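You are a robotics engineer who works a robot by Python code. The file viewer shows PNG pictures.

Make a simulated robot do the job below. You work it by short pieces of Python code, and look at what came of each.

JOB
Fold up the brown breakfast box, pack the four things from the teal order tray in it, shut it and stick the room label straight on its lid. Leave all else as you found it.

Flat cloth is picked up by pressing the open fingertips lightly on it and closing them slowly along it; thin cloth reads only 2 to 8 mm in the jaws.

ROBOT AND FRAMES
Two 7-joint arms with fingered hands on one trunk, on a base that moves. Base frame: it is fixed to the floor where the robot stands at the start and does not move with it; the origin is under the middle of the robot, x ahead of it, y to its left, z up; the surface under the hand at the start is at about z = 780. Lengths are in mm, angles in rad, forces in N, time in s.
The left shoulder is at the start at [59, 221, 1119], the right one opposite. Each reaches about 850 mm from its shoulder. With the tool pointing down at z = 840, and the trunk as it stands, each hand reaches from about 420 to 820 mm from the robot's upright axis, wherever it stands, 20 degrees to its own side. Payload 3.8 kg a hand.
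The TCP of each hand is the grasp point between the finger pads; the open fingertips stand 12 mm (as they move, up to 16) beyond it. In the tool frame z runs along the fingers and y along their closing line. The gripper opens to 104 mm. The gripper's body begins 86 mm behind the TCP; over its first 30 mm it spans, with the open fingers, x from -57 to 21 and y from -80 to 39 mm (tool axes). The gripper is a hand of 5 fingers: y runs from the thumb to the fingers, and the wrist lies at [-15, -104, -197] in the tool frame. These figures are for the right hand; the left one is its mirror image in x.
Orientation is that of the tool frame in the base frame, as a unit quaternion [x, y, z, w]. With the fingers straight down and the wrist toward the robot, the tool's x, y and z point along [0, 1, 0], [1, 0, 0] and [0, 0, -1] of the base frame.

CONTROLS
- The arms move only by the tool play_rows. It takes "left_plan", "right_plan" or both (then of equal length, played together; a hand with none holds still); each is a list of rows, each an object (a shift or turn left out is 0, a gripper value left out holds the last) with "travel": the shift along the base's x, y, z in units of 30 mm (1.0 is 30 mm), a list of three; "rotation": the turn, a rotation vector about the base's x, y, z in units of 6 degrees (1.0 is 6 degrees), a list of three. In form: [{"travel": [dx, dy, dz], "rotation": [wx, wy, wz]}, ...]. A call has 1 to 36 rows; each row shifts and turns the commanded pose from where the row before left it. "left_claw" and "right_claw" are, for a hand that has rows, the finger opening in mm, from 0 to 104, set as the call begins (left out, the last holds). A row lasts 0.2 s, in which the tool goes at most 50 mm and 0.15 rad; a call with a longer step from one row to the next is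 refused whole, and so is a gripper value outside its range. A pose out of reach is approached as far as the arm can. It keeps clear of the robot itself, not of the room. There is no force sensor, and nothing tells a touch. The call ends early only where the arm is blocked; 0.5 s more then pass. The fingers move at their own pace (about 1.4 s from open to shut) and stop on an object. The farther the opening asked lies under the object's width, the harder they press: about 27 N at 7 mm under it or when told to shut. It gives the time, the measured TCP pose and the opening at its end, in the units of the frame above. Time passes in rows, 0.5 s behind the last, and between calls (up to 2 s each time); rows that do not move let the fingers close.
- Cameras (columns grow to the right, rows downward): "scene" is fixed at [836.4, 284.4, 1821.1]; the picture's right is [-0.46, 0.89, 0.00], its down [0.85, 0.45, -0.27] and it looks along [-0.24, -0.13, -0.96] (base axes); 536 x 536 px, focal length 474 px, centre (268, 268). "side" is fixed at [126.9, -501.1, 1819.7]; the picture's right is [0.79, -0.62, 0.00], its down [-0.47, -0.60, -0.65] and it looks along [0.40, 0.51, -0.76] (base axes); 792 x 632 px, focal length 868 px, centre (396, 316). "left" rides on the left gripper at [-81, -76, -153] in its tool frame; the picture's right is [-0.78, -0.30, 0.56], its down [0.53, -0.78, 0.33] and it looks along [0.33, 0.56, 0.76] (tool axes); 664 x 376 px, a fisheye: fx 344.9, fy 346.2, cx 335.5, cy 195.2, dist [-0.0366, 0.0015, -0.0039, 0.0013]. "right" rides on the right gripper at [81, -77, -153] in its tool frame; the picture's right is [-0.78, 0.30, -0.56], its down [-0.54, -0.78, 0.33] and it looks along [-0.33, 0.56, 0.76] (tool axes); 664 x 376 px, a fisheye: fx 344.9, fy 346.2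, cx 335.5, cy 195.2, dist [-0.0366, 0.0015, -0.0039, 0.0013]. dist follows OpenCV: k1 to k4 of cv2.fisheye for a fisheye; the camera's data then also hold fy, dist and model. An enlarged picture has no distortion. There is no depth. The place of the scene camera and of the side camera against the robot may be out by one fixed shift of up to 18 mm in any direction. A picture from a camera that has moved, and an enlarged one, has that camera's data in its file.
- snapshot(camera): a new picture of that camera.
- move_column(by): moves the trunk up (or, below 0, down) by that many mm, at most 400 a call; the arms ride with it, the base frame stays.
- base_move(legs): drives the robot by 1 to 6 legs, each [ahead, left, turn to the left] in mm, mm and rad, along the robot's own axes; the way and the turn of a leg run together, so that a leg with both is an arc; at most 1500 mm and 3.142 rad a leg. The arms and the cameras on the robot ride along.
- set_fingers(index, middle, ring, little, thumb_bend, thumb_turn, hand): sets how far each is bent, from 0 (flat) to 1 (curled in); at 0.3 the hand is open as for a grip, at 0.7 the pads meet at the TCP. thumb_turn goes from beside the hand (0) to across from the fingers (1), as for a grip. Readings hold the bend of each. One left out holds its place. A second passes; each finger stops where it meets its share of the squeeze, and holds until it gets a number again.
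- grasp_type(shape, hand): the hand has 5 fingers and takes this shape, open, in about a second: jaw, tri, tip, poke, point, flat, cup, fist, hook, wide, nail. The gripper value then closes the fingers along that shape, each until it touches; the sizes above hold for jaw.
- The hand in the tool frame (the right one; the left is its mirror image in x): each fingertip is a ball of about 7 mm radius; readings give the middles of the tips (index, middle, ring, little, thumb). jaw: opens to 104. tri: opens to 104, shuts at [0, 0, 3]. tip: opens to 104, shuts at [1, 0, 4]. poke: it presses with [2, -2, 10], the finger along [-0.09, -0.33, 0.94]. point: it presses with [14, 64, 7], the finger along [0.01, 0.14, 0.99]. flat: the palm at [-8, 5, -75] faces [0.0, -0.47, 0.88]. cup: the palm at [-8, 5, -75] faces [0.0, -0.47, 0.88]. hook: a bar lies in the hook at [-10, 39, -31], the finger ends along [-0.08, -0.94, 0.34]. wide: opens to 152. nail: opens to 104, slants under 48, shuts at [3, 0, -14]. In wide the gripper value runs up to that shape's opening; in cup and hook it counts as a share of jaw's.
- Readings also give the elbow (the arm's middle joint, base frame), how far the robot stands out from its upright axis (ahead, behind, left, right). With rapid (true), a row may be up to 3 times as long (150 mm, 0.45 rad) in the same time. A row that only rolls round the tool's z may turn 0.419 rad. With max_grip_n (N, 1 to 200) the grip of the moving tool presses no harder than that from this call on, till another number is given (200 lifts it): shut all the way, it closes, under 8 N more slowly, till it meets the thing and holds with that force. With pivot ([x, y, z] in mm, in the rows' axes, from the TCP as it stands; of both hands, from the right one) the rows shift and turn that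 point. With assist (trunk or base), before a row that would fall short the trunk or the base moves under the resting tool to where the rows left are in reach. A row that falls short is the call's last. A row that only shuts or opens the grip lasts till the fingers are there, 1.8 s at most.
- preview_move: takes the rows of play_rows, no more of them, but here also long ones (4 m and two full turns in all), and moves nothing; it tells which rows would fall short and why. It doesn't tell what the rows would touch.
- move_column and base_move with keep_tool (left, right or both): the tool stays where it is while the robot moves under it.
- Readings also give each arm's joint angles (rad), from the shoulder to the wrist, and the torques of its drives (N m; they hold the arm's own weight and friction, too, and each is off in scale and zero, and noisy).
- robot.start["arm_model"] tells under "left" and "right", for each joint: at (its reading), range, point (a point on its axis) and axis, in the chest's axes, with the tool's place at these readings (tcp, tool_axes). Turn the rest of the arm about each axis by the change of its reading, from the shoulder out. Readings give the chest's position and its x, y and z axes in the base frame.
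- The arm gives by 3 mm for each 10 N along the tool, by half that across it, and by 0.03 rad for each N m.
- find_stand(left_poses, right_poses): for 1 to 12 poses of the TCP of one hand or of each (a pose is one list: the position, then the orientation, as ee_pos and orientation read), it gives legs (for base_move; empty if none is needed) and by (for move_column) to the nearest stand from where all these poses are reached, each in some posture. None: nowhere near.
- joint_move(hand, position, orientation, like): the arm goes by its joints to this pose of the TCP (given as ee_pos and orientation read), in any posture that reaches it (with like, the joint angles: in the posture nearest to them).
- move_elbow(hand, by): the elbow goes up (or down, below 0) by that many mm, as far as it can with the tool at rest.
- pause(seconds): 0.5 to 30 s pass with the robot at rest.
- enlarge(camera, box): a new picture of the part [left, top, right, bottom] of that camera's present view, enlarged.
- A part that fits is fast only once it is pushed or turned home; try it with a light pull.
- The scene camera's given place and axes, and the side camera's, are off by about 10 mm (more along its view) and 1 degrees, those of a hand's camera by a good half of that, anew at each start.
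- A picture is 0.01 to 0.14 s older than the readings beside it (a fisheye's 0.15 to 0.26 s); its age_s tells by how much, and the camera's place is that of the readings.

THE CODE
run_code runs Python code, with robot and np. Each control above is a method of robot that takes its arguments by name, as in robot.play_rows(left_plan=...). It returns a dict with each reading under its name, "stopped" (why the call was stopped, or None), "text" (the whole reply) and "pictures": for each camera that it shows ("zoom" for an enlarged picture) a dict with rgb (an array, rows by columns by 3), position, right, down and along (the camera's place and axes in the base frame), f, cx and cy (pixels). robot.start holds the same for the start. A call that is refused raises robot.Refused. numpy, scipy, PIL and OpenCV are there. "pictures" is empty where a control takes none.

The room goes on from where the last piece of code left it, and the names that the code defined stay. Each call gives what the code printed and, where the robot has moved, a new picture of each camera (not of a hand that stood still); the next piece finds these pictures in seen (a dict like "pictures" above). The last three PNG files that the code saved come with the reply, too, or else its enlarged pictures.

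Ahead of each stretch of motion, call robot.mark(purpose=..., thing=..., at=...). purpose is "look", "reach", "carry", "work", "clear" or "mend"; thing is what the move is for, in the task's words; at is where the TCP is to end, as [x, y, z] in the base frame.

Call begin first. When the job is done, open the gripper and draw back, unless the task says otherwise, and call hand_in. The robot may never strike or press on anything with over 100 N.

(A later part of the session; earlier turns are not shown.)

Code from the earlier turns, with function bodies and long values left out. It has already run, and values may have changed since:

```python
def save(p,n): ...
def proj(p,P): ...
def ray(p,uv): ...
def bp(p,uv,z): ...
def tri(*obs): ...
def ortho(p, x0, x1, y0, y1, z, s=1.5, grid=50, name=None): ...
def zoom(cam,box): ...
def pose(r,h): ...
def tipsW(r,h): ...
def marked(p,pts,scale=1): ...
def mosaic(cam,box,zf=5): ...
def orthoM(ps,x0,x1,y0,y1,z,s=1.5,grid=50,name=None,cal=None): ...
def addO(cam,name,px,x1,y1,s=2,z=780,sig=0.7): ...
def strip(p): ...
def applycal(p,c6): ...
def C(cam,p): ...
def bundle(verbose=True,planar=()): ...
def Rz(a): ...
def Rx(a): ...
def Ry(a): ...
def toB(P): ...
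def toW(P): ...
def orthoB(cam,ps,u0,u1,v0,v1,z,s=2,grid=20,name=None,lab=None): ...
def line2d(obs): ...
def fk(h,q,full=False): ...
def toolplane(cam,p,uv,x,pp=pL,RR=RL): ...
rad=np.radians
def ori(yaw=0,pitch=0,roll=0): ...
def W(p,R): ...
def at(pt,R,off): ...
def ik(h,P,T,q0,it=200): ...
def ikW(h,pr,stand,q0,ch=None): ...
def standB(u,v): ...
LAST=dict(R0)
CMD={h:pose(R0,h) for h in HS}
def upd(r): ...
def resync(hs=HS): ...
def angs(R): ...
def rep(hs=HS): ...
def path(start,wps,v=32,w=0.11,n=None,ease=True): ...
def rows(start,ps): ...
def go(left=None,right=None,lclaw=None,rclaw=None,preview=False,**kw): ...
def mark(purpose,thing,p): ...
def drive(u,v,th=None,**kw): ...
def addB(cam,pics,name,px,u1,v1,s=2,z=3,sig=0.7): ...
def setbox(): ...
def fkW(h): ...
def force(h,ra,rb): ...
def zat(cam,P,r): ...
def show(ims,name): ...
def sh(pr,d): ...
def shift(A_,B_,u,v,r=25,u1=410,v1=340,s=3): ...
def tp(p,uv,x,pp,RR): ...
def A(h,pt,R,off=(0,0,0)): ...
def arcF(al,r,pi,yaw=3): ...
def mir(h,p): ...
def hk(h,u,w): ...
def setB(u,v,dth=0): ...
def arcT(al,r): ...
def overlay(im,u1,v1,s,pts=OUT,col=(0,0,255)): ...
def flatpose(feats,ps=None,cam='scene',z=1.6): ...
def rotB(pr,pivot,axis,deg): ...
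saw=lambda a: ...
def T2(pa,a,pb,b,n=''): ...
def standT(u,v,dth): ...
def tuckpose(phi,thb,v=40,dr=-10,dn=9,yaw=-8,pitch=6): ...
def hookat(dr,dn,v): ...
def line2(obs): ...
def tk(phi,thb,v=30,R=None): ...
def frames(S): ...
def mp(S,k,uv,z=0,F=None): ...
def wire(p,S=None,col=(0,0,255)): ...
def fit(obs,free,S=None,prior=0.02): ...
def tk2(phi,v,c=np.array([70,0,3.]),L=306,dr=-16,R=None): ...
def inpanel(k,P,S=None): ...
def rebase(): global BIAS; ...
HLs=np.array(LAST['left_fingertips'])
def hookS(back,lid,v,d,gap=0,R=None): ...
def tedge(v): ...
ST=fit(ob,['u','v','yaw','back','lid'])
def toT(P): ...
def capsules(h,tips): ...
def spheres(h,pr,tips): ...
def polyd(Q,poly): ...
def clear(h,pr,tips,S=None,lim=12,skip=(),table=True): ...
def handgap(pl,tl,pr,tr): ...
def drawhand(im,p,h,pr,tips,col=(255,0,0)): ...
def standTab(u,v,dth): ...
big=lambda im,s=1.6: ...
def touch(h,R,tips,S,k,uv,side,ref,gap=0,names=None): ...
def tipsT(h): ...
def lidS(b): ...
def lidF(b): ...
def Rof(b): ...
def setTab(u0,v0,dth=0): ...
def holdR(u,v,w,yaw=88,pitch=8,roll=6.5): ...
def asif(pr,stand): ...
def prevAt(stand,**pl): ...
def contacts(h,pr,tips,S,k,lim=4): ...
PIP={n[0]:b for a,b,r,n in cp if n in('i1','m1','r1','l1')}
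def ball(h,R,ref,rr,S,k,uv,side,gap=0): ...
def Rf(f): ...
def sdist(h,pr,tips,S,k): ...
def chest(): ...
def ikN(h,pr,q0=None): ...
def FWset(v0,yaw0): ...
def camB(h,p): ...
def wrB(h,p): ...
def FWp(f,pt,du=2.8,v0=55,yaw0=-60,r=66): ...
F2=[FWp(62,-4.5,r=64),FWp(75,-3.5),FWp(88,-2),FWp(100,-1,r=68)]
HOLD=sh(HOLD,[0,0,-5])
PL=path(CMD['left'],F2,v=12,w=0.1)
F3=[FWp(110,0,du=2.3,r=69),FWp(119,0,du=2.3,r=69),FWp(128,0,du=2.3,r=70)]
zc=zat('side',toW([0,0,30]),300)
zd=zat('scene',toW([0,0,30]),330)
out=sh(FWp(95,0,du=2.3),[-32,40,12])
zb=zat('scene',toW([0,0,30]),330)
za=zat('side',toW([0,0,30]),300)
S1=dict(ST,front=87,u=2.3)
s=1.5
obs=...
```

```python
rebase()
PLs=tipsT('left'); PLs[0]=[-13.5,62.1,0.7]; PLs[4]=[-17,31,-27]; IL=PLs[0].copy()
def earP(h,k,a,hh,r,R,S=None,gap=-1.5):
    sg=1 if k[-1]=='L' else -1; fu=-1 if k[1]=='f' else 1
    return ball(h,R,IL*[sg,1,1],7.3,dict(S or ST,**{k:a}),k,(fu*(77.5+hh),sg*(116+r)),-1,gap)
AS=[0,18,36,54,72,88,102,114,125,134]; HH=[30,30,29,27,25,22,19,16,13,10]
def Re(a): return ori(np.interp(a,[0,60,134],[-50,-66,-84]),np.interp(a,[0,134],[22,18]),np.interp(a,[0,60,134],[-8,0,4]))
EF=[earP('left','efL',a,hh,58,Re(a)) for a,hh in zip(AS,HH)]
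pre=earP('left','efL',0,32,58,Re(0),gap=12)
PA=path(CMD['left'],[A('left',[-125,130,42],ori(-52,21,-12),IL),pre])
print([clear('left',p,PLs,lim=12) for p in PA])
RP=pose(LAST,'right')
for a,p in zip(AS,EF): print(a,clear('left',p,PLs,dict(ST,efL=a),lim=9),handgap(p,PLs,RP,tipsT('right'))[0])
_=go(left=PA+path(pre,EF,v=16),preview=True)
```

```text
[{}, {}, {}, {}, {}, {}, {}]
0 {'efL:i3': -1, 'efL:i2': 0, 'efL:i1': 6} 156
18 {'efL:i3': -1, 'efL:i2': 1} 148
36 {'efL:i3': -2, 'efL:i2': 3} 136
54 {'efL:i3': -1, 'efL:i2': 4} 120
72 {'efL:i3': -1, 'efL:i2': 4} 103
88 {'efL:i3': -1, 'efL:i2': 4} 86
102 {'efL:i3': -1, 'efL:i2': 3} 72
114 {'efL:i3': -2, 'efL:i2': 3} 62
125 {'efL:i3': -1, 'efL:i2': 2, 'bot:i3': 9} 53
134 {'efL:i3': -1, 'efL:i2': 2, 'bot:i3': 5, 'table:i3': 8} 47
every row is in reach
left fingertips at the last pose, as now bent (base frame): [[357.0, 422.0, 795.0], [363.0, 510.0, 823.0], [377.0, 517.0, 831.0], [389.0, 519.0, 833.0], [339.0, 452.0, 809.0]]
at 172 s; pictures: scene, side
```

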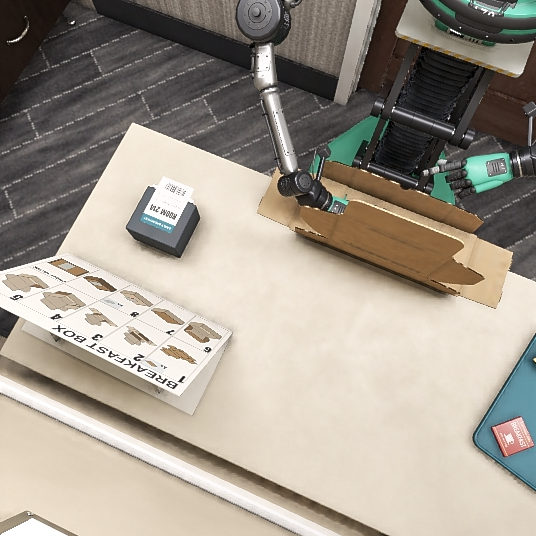

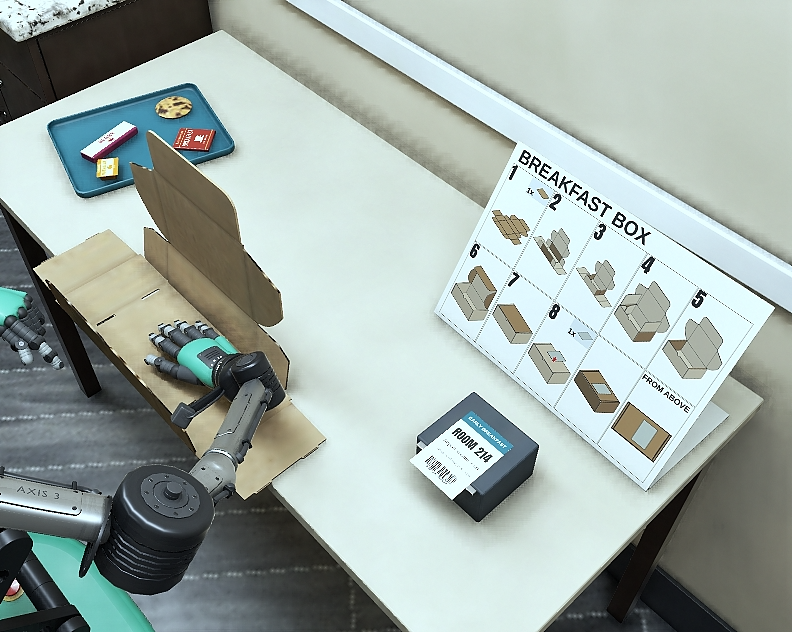

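```python
mark('reach','left front ear of the breakfast box',pre[0]); r=go(left=PA)
mark('work','left front ear of the breakfast box',EF[-1][0]); r=go(left=path(CMD['left'],EF[:7],v=16)); rep(['left']); print(LAST['left_fingertips'])
def look(S,c=(0,80,40),rad_=170,hand=None):
    global za,zb
    zb=zat('scene',toW(c),rad_); za=zat('side',toW(c),rad_)
    show([za,wire(za,S)],'a.png'); show([big(zb['rgb'],1.2),big(wire(zb,S),1.2)],'b.png')
look(dict(ST,efL=102))
```

```text
left tcp [-21.1 172.3   3.7] ypr [-75.9  19.    2.3] err [ 0.   1.3 -1.3] [-0.1 -0.   0.3] w 95.9 point q [ 1.12  1.17 -1.65  1.7  -0.6   0.56  1.43]
   tips [[-19.9, 110.8, 24.3], [-20.8, 198.3, 55.4], [-6.8, 206.6, 61.4], [5.2, 210.8, 65.2], [-35.0, 148.0, 38.3]]
[[-12.9, 63.6, -0.4], [8.7, -7.0, -56.8], [24.5, -9.6, -63.4], [37.3, -9.6, -66.9], [-18.0, 30.7, -26.8]]
at 177 s; pictures: scene, left, side, a.png, b.png
```

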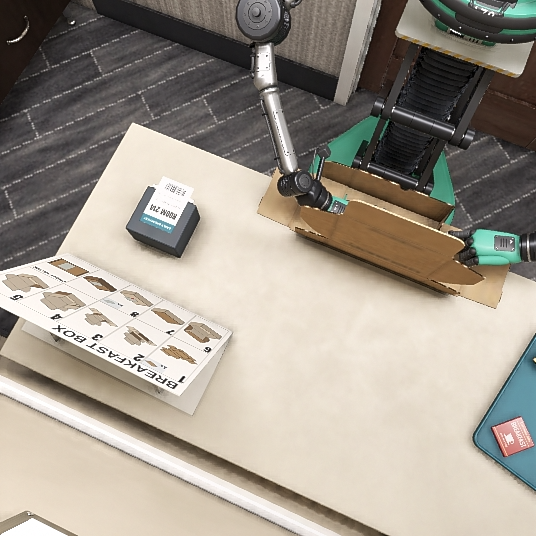

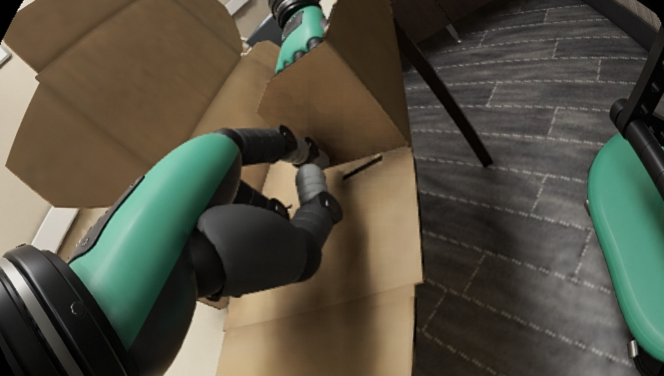

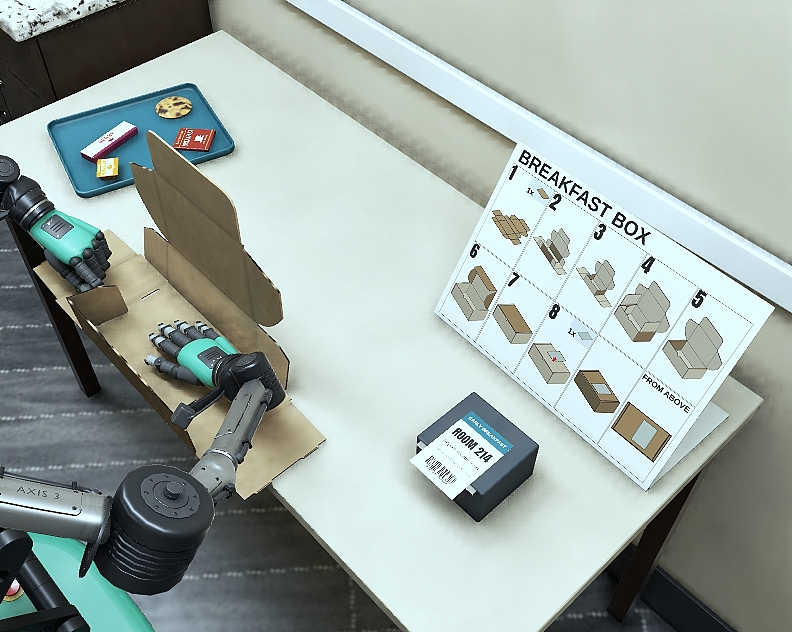

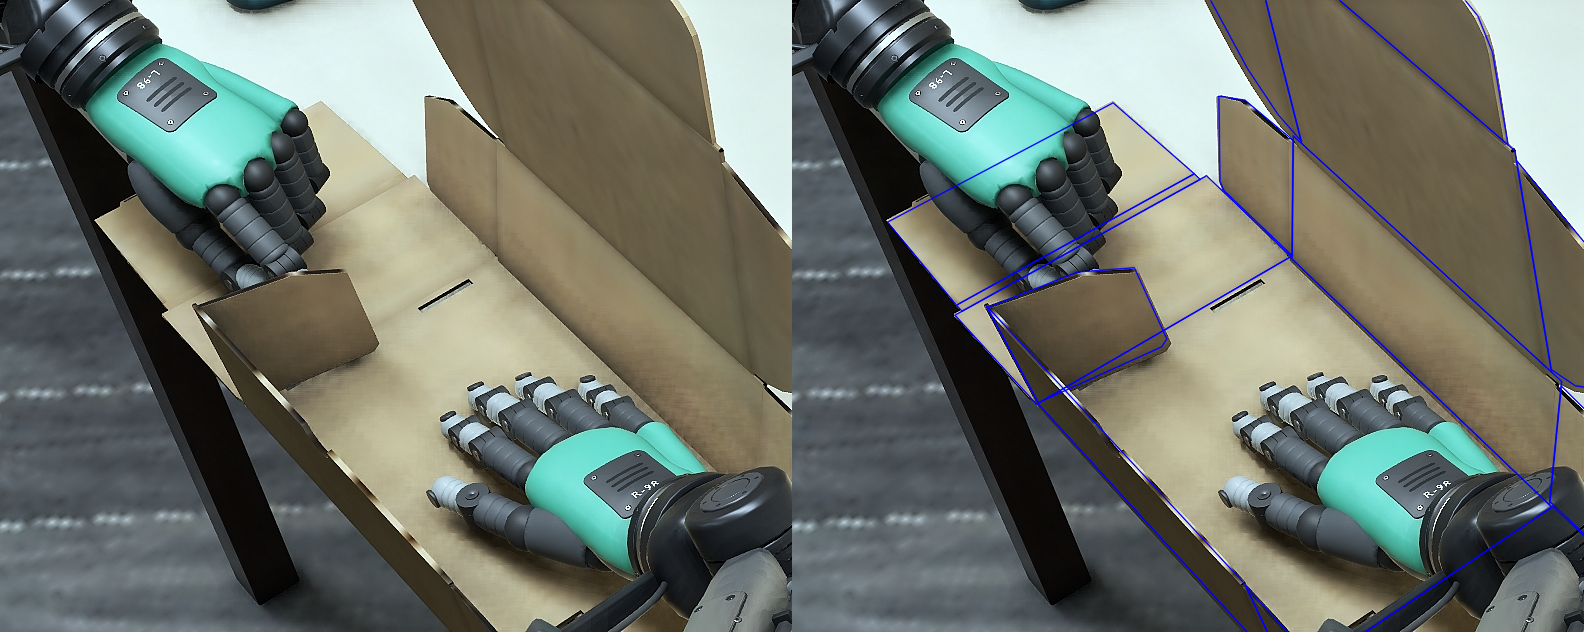

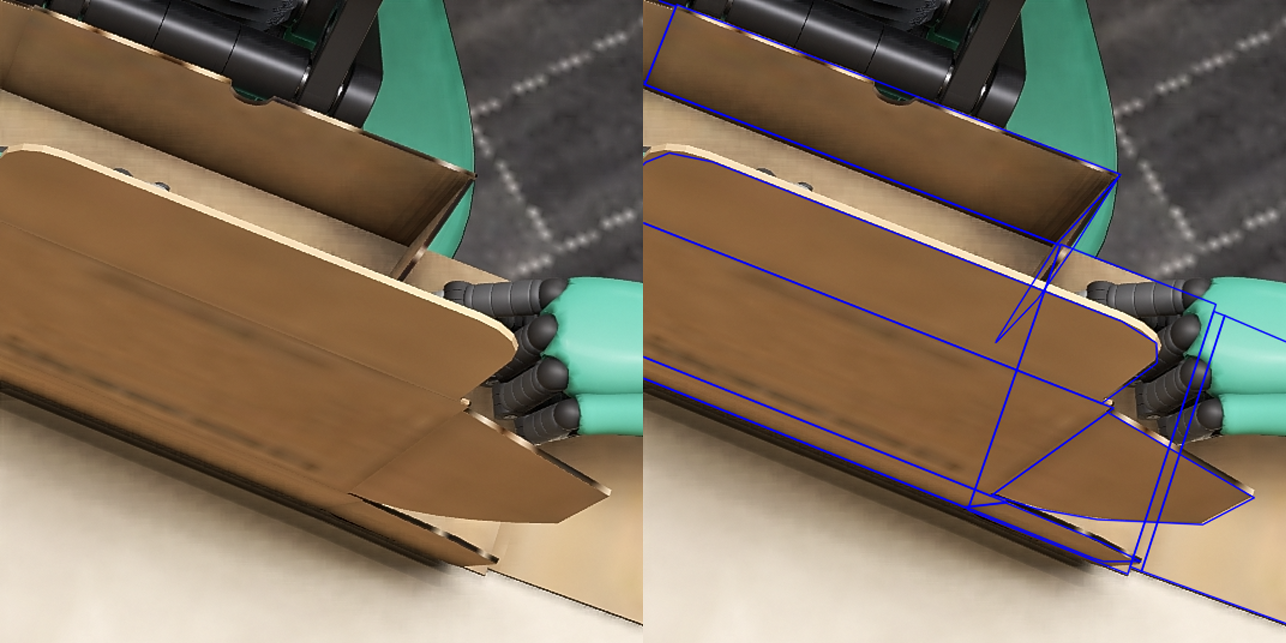

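```python
PLs=tipsT('left'); IL=np.array([-13.2,63,0.]); PLs[0]=IL
EF2=[earP('left','efL',a,hh,58,Re(a),gap=-0.5) for a,hh in zip(AS[7:],HH[7:])]
r=go(left=path(CMD['left'],EF2,v=14))
zc=zat('side',toW([0,80,40]),170)
out=A('left',[5,200,36],ori(-74,18,2),IL); mark('clear','left front ear of the breakfast box',out[0])
r=go(left=path(CMD['left'],[earP('left','efL',112,17,58,Re(114)),earP('left','efL',88,22,62,Re(100),gap=6),out],v=30))
look(dict(ST,efL=92,front=87)); show([wire(zc,dict(ST,efL=134,front=87))],'c.png')
```

```text
at 180 s; pictures: scene, left, side, a.png, b.png, c.png
```

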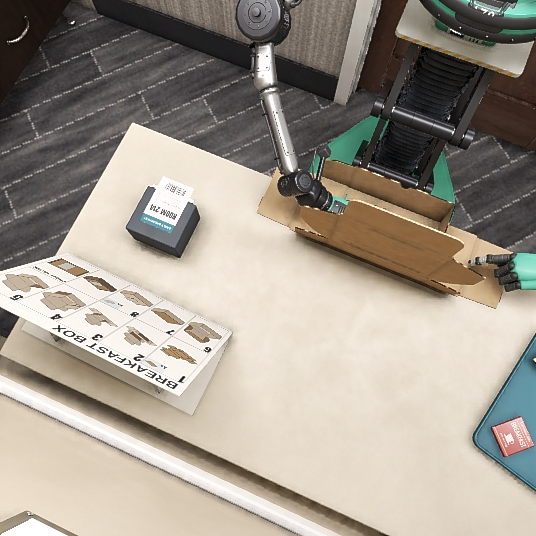

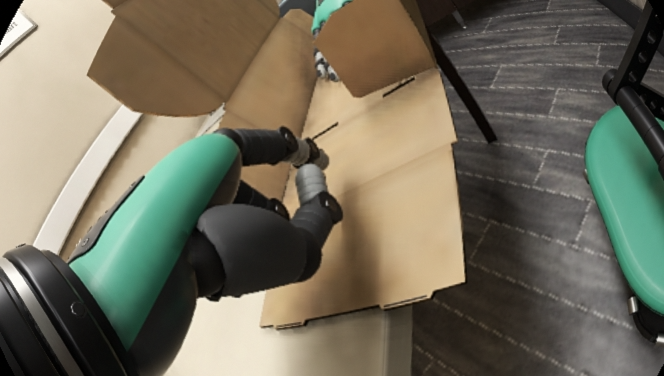

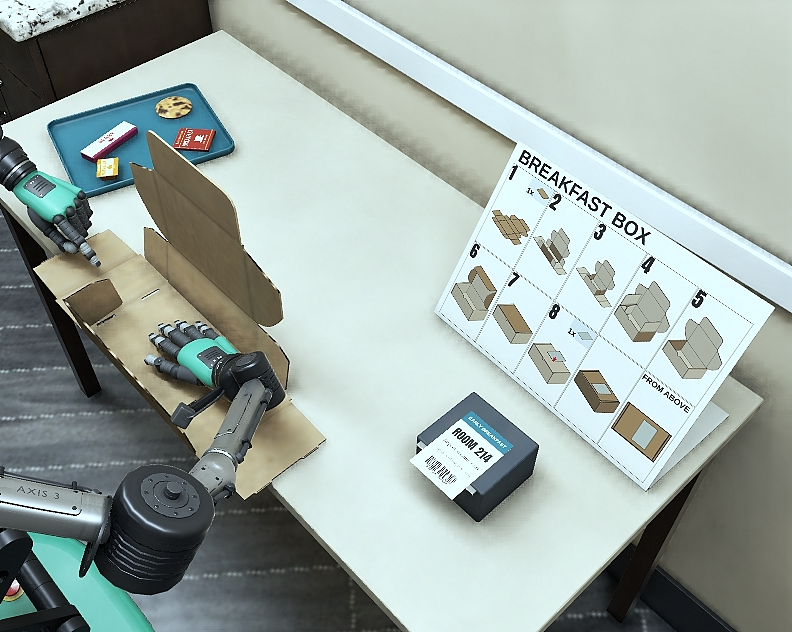

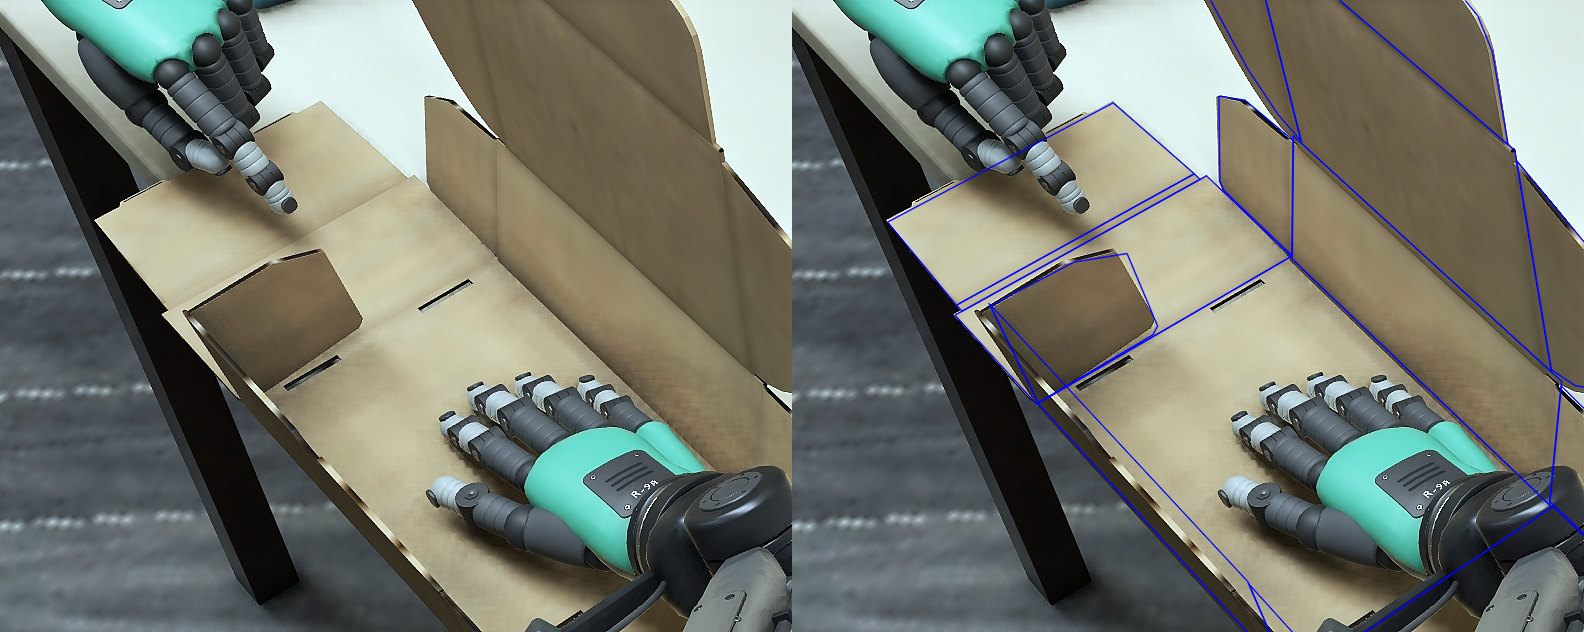

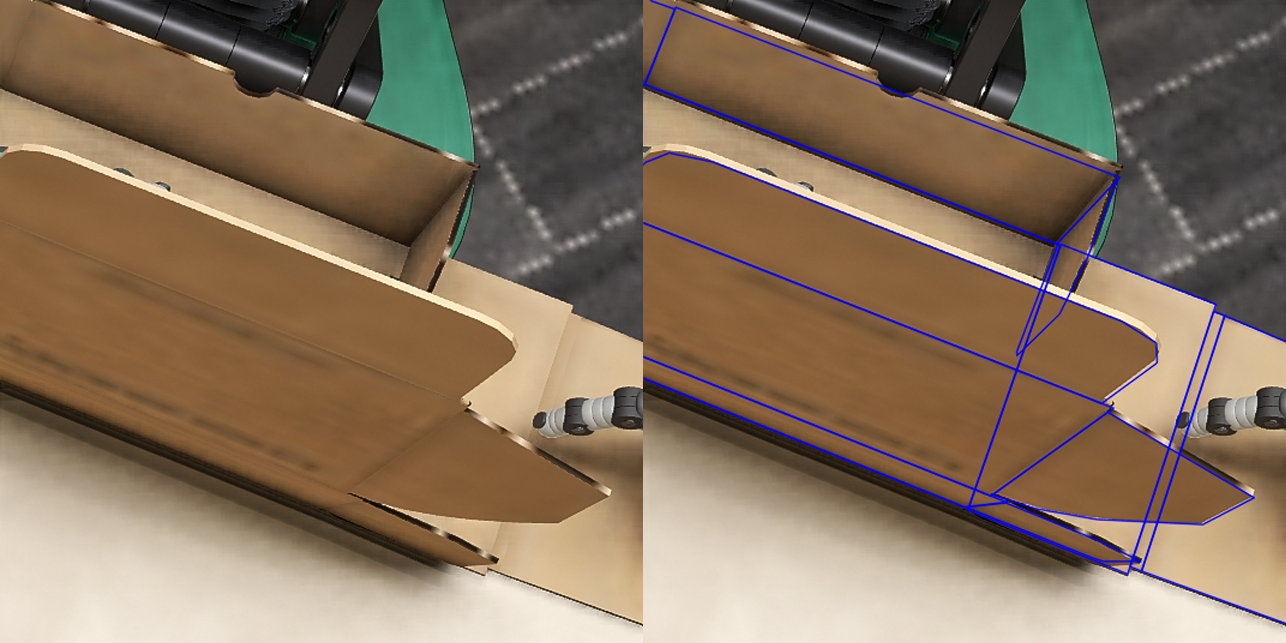

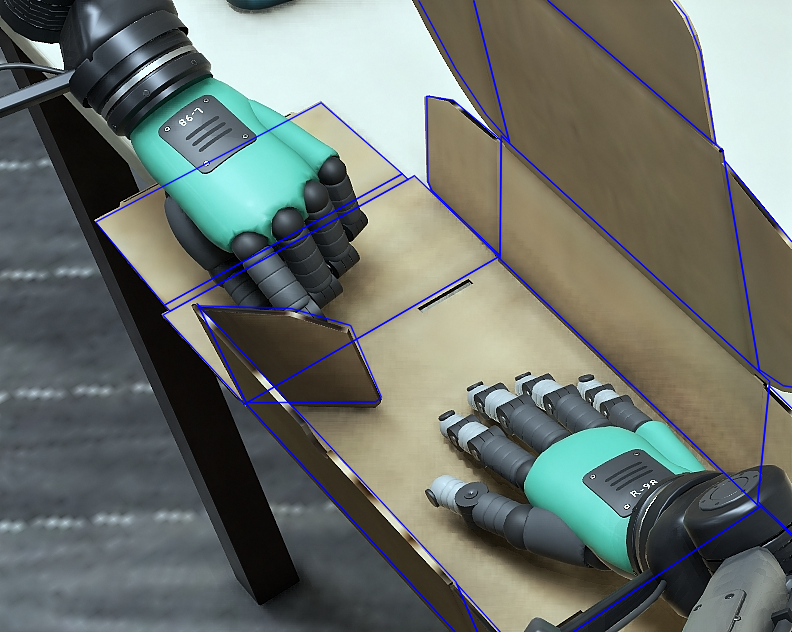

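```python
s=1.2
obs=[(za,(322,250),'efL',(-142,188)),(za,(362,320),'efL',(-84,188)),(za,(274,260),'efL',(-155.5,162)),(za,(186,314),'front',(-159.8,116)),(zb,(478/s,166/s),'front',(-159.8,116))]
ST.update(fit(obs,['front','efL'],dict(ST,front=82,efL=92)))
ASb=[0,18,36,54,72,88,102,114,125,134]; HHb=[44,43,41,38,34,29,24,19,15,11]
def Rb_(a): return ori(np.interp(a,[0,60,134],[-76,-72,-74]),np.interp(a,[0,134],[14,18]),np.interp(a,[0,134],[0,0]))
def Sb(a): return dict(ST,back=float(np.interp(a,[0,18,60,134],[77.2,82,86,86])))
EB=[earP('left','ebL',a,hh,57,Rb_(a),S=Sb(a),gap=-0.5) for a,hh in zip(ASb,HHb)]
pre=earP('left','ebL',0,44,58,Rb_(0),gap=12)
PA=path(CMD['left'],[A('left',[75,208,42],Rb_(0),IL),A('left',[112,200,42],Rb_(0),IL),pre])
print([clear('left',p,PLs,lim=12) for p in PA])
for a,p in zip(ASb,EB): print(a,clear('left',p,PLs,dict(Sb(a),ebL=a),lim=12),handgap(p,PLs,RP,tipsT('right'))[0],clear('right',RP,tipsT('right'),dict(Sb(a),ebL=a),skip=('bot',),table=False))
_=go(left=PA+path(pre,EB,v=16),preview=True)
```

```text
{'front': 82.7, 'efL': 91.7} err [0.6 0.7 2.8 2.  0.7]
[{}, {}, {}, {'ebL:i3': 11}, {}, {'ebL:i2': 8, 'ebL:i3': 10}, {'ebL:i2': 3, 'ebL:i1': 6, 'ebL:i3': 8}]
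0 {'ebL:i2': -9, 'ebL:i3': -5, 'ebL:i1': 4} 149 {'efR:cam': 5, 'back:l3': 12}
18 {'ebL:i2': -4, 'ebL:i3': -2, 'ebL:i1': 4} 141 {'efR:cam': 5, 'back:l3': 11}
36 {'ebL:i2': -1, 'ebL:i3': 0, 'ebL:i1': 6} 129 {'efR:cam': 5, 'back:l3': 11, 'back:l2': 12}
54 {'ebL:i3': 0, 'ebL:i2': 1, 'ebL:i1': 9} 115 {'efR:cam': 5, 'back:l3': 11, 'back:l2': 11}
72 {'ebL:i3': 0, 'ebL:i2': 3} 98 {'efR:cam': 5, 'back:l3': 11, 'back:l2': 11}
88 {'ebL:i3': 0, 'ebL:i2': 4} 81 {'efR:cam': 5, 'back:l3': 11, 'back:l2': 11}
102 {'ebL:i3': 0, 'ebL:i2': 4} 67 {'efR:cam': 5, 'back:l3': 11, 'back:l2': 11}
114 {'ebL:i3': 0, 'ebL:i2': 5} 54 {'efR:cam': 5, 'back:l3': 11, 'back:l2': 11}
125 {'ebL:i3': -1, 'ebL:i2': 5, 'bot:i3': 10} 44 {'efR:cam': 5, 'back:l3': 11, 'back:l2': 11}
134 {'ebL:i3': 0, 'ebL:i2': 4, 'bot:i3': 6, 'table:i3': 8} 37 {'efR:cam': 5, 'back:l3': 11, 'back:l2': 11}
every row is in reach
left fingertips at the last pose, as now bent (base frame): [[421.0, 430.0, 794.0], [413.0, 517.0, 827.0], [427.0, 527.0, 832.0], [437.0, 533.0, 835.0], [404.0, 465.0, 810.0]]
at 180 s; pictures: scene, side
```

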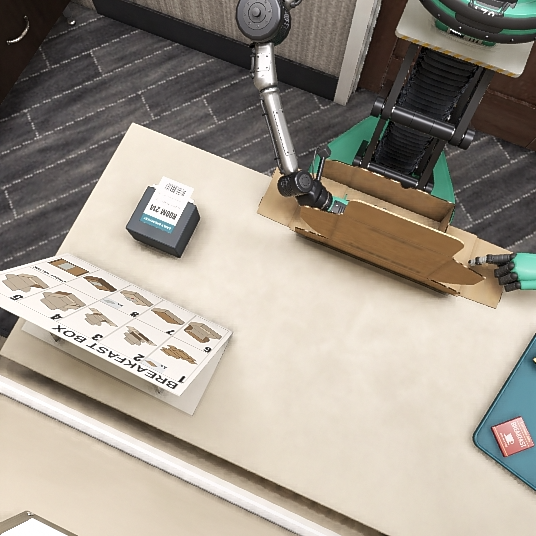

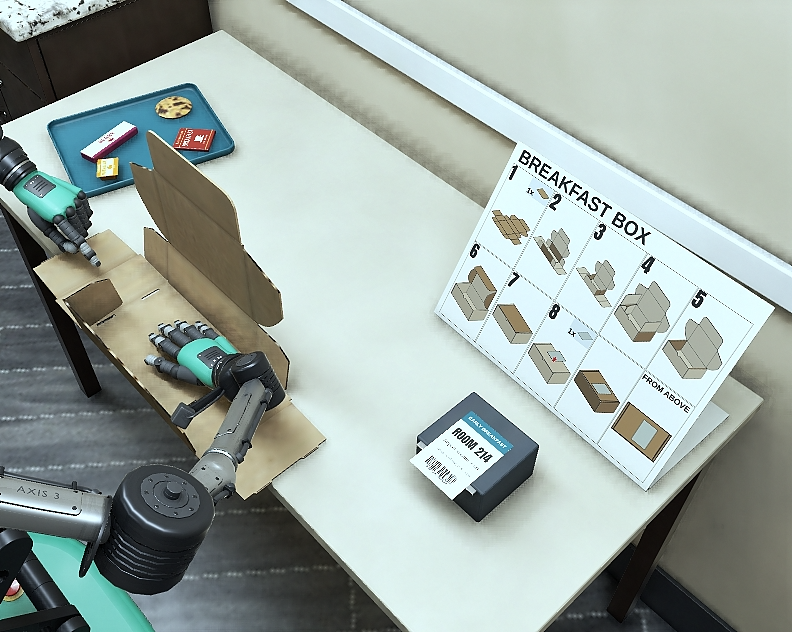

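```python
for ro in (-20,20):
    R=ori(-78,18,ro); p=earP('left','ebL',0,42,58,R,gap=0); print(ro,clear('left',p,PLs,lim=12),wrB('left',p),ikN('left',p))
```

```text
-20 {'ebL:i2': -1, 'ebL:i3': 0, 'ebL:i1': 6} [120. 404. 158.] (array([ 1.2 ,  0.55, -1.49,  0.45, -0.6 ,  1.45,  1.56]), np.float64(0.0), np.float64(0.0), array([-173.,  343.,  294.]))
20 {'ebL:i2': -9, 'ebL:i3': -7, 'ebL:i1': 6} [ 30. 385. 177.] (array([ 1.06,  1.03, -1.4 ,  1.32, -0.63,  0.73,  1.16]), np.float64(0.0), np.float64(0.0), array([-263.,  451.,  314.]))
at 180 s; pictures: none, as the robot has not moved
```

```python
def settle(h,pr,tips,S,k,dirB,gap=-0.5,names=None):
    "shift the pose along dirB (box frame) until the least clearance to panel k equals gap"
    for it in range(12):
        d,N,Q=sdist(h,pr,tips,S,k)
        if names: d=d[np.isin(N,names)]
        e=gap-d.min()
        if abs(e)<0.1: break
        pr=sh(pr,np.asarray(dirB)*e)
    return pr
def Rb_(a): return ori(np.interp(a,[0,60,134],[-76,-72,-74]),np.interp(a,[0,134],[22,18]),np.interp(a,[0,50],[-10,0]))
HHb=[38,38,37,35,32,28,24,19,15,11]
EB=[]
for a,hh in zip(ASb,HHb):
    S=dict(Sb(a),ebL=a); n=-frames(S)['ebL'][0][:,2]
    EB.append(settle('left',earP('left','ebL',a,hh,57,Rb_(a),S=Sb(a),gap=12),PLs,S,'ebL',n))
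pre=sh(EB[0],[9,2,0])
PA=path(CMD['left'],[A('left',[75,208,38],Rb_(0),IL),A('left',[110,203,36],Rb_(0),IL),pre])
print([clear('left',p,PLs,lim=8) for p in PA],[contacts('left',p,PLs,dict(Sb(a),ebL=a),'ebL',1) for p,a in zip(EB,ASb)])
r=robot.preview_move(left_plan=rows(CMD['left'],PA+path(pre,EB,v=16))); print(r['text'][:100])
if r['text'].startswith('every'):
    mark('reach','left back ear of the breakfast box',pre[0]); r=go(left=PA)
    mark('work','left back ear of the breakfast box',EB[-1][0]); r=go(left=path(CMD['left'],EB[:7],v=16)); rep(['left'])
    look(dict(Sb(100),ebL=102))
```

```text
[{}, {}, {}, {}, {}, {}, {}] [{'i2': (-0.5, 141, 191)}, {'i2': (-0.5, 128, 180), 'i3': (0.5, 115, 173)}, {'i3': (-0.5, 114, 173), 'i2': (0.1, 128, 180)}, {'i3': (-0.5, 112, 173)}, {'i3': (-0.5, 109, 172)}, {'i3': (-0.5, 105, 173)}, {'i3': (-0.5, 101, 173)}, {'i3': (-0.5, 96, 172)}, {'i3': (-0.5, 92, 172)}, {'i3': (-0.5, 88, 173)}]
every row is in reach
left fingertips at the last pose, as now bent (base frame): [[421.0, 431.0, 79
left tcp [ 16.1 172.9   7.6] ypr [-72.9  19.    0.1] err [-1.2  0.5 -0.7] [-0.  -0.1  0.2] w 0.0 point q [ 1.14  1.08 -1.62  1.57 -0.59  0.6   1.5 ]
   tips [[20.4, 111.8, 27.6], [17.0, 199.4, 59.0], [30.7, 208.5, 64.5], [42.6, 213.3, 67.8], [4.8, 148.2, 42.9]]
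at 185 s; pictures: scene, left, side, a.png, b.png
```

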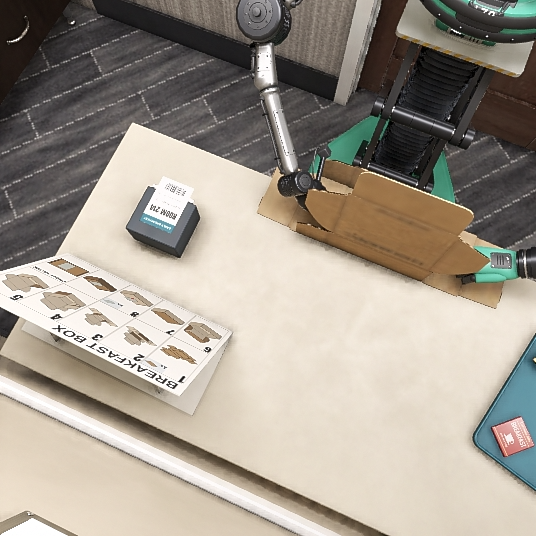

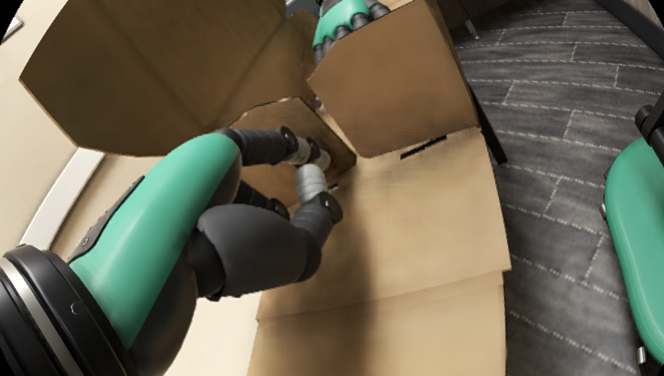

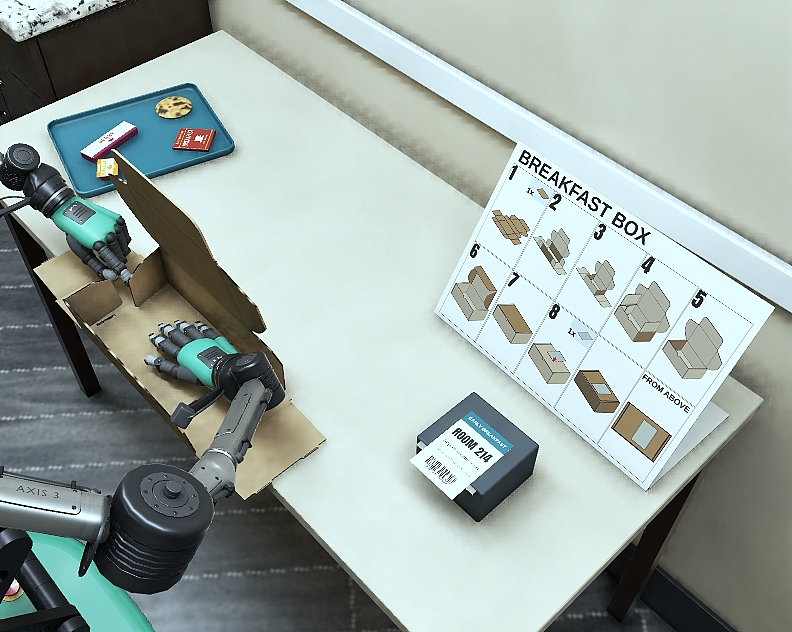

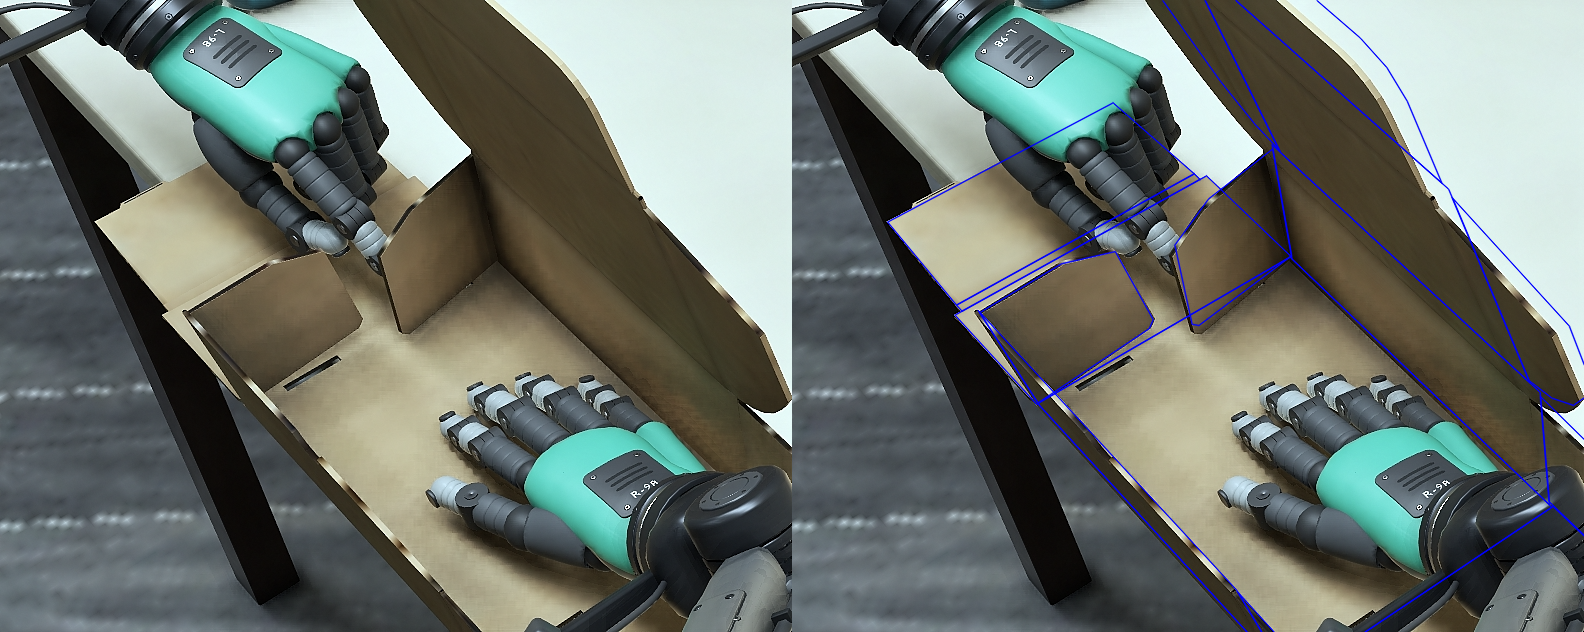

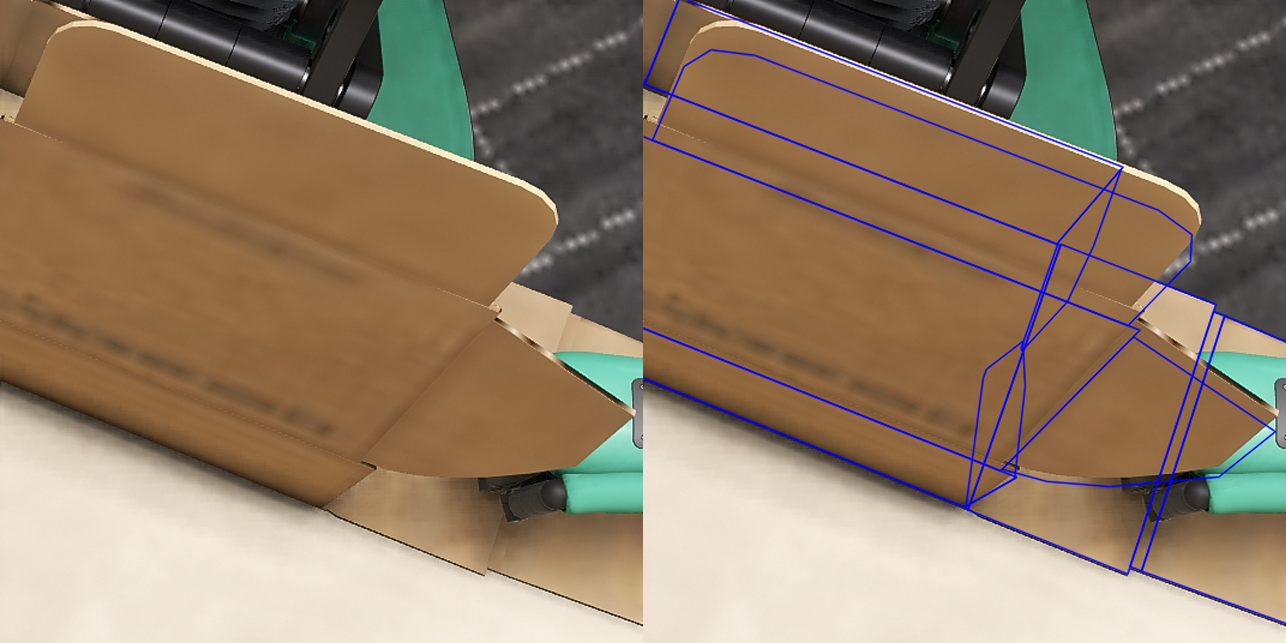

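```python
S9=dict(ST,back=89.5,lid=11)
EB2=[earP('left','ebL',a,hh,57,Rb_(a),S=S9,gap=-0.5) for a,hh in ((114,21),(125,17),(134,14))]
r=go(left=path(CMD['left'],EB2,v=14))
zc=zat('side',toW([0,80,40]),170)
out=A('left',[-10,215,40],ori(-66,26,0),IL); mark('clear','left back ear of the breakfast box',out[0])
PO=path(CMD['left'],[earP('left','ebL',112,15,57,Rb_(114),S=S9),earP('left','ebL',88,18,57,Rb_(100),S=S9,gap=6),out],v=30)
print([clear('left',p,PLs,dict(S9,ebL=134),lim=8,skip=('ebL',)) for p in PO])
r=go(left=PO)
look(dict(ST,ebL=92,back=84,lid=11)); show([wire(zc,dict(S9,ebL=134))],'c.png')
```

```text
[{'bot:i3': 7}, {}, {}, {}, {}, {}, {}]
at 188 s; pictures: scene, left, side, a.png, b.png, c.png
```

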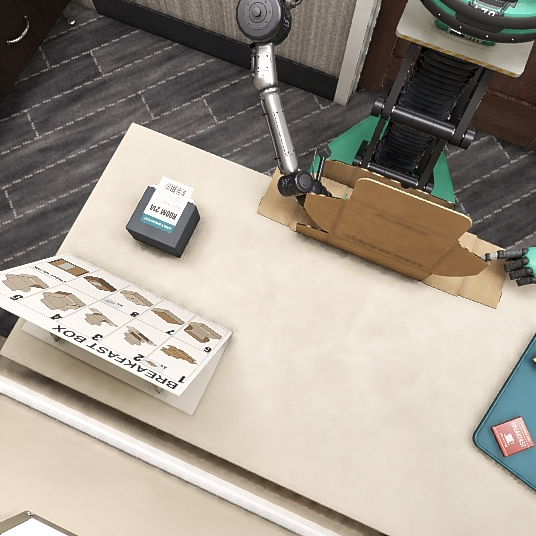

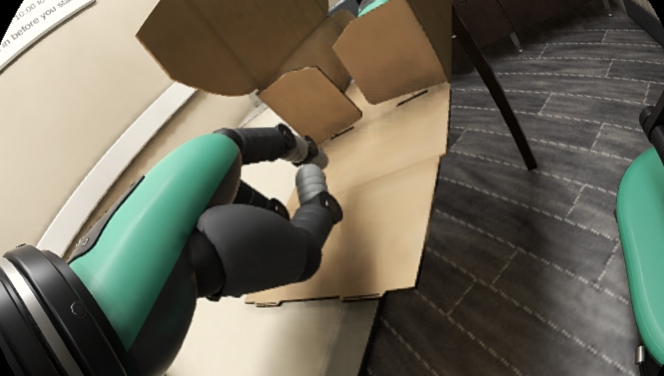

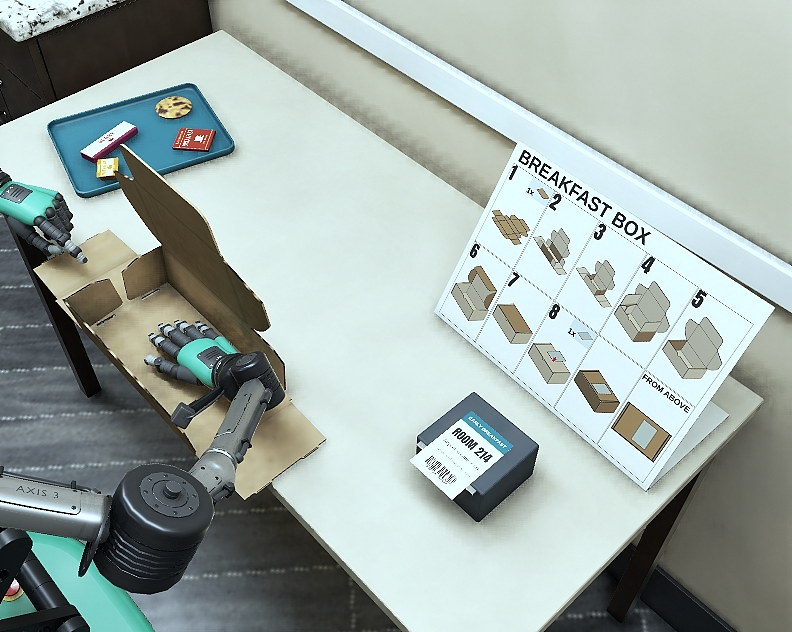

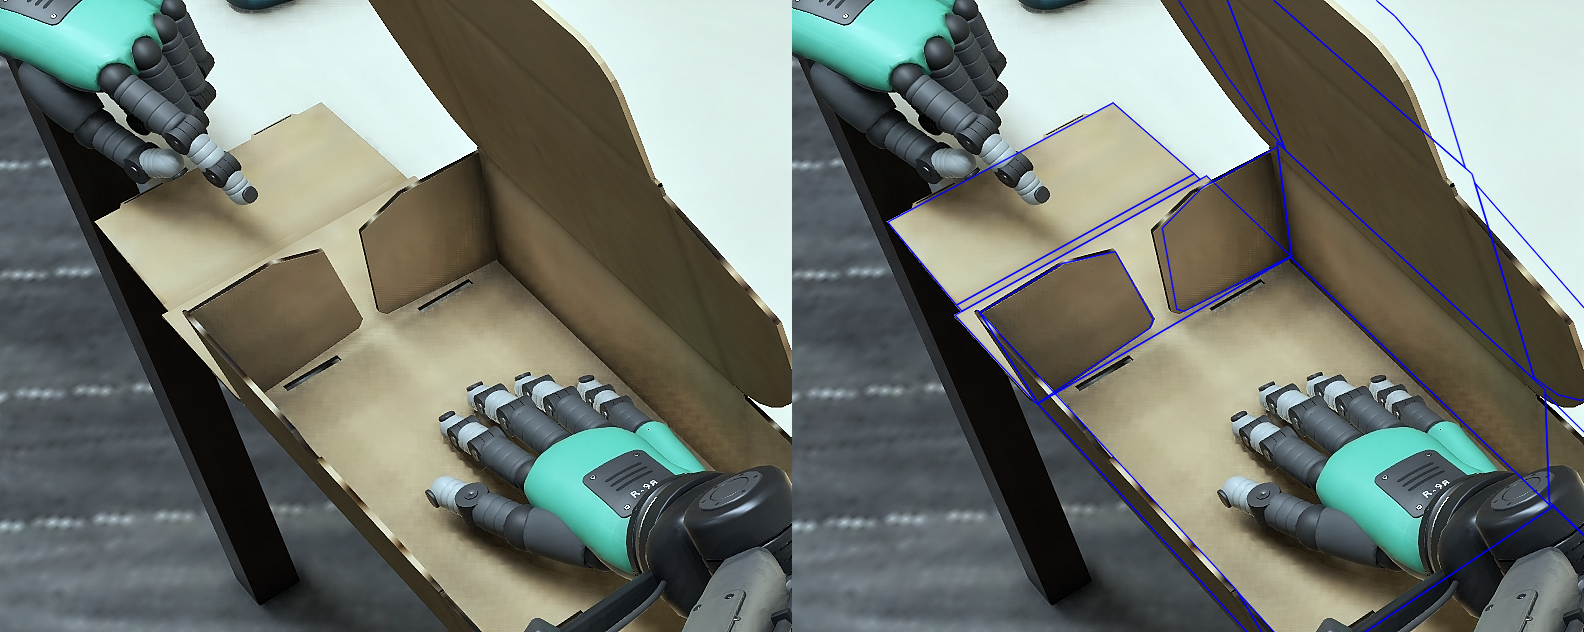

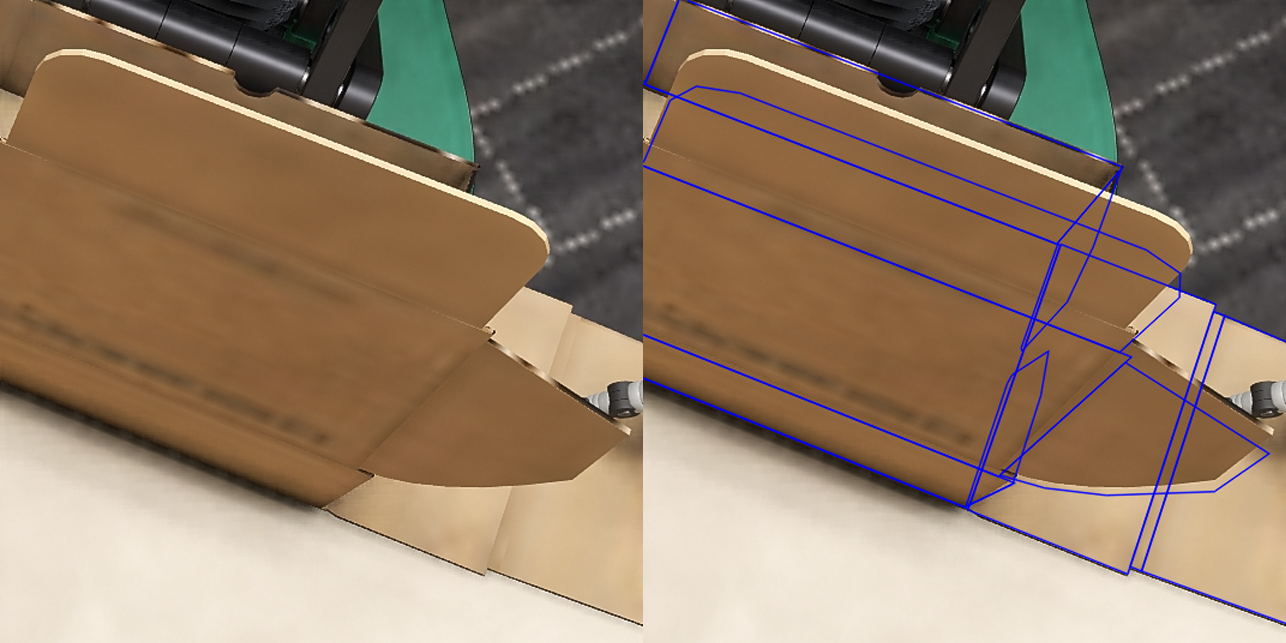

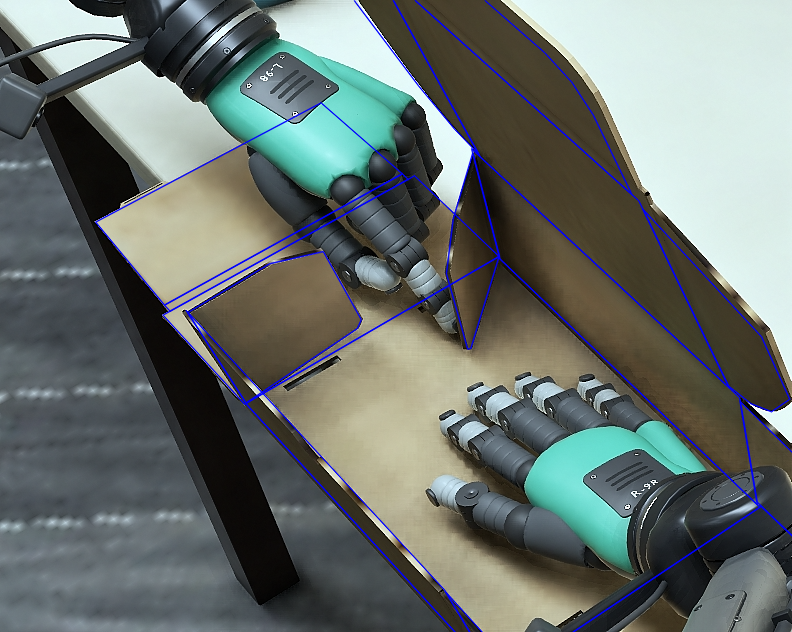

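```python
s=1.2
obs=[(za,(360,229),'ebL',(142,188)),(za,(376,309),'ebL',(84,188)),(za,(394,195),'ebL',(155.5,162)),(za,(477,150),'back',(161,116)),(zb,(374/s,474/s),'back',(161,116)),(zb,(631/s,431/s),'dustL',(278,182)),(zb,(495/s,331/s),'lid',(311,108)),(za,(661,184),'lid',(311,-108))]
ST.update(fit(obs,['back','lid','ebL'],dict(ST,back=86,lid=12,ebL=90)))
pl=C('left',robot.snapshot(camera='left')['pictures']['left'])
z1=zat('left',toW([0,280,1]),90); z2=zat('left',toW([0,115,20]),90)
z3=zat('side',toW([0,115,10]),70); z4=zat('side',toW([0,280,1]),75)
show([z1,z2],'a.png'); show([z3,z4],'b.png')
```

```text
{'back': 87.8, 'lid': 9.4, 'ebL': 86.6} err [1.7 1.1 3.  2.1 1.1 0.7 0.8 1.1]
at 188 s; pictures: a.png, b.png
```

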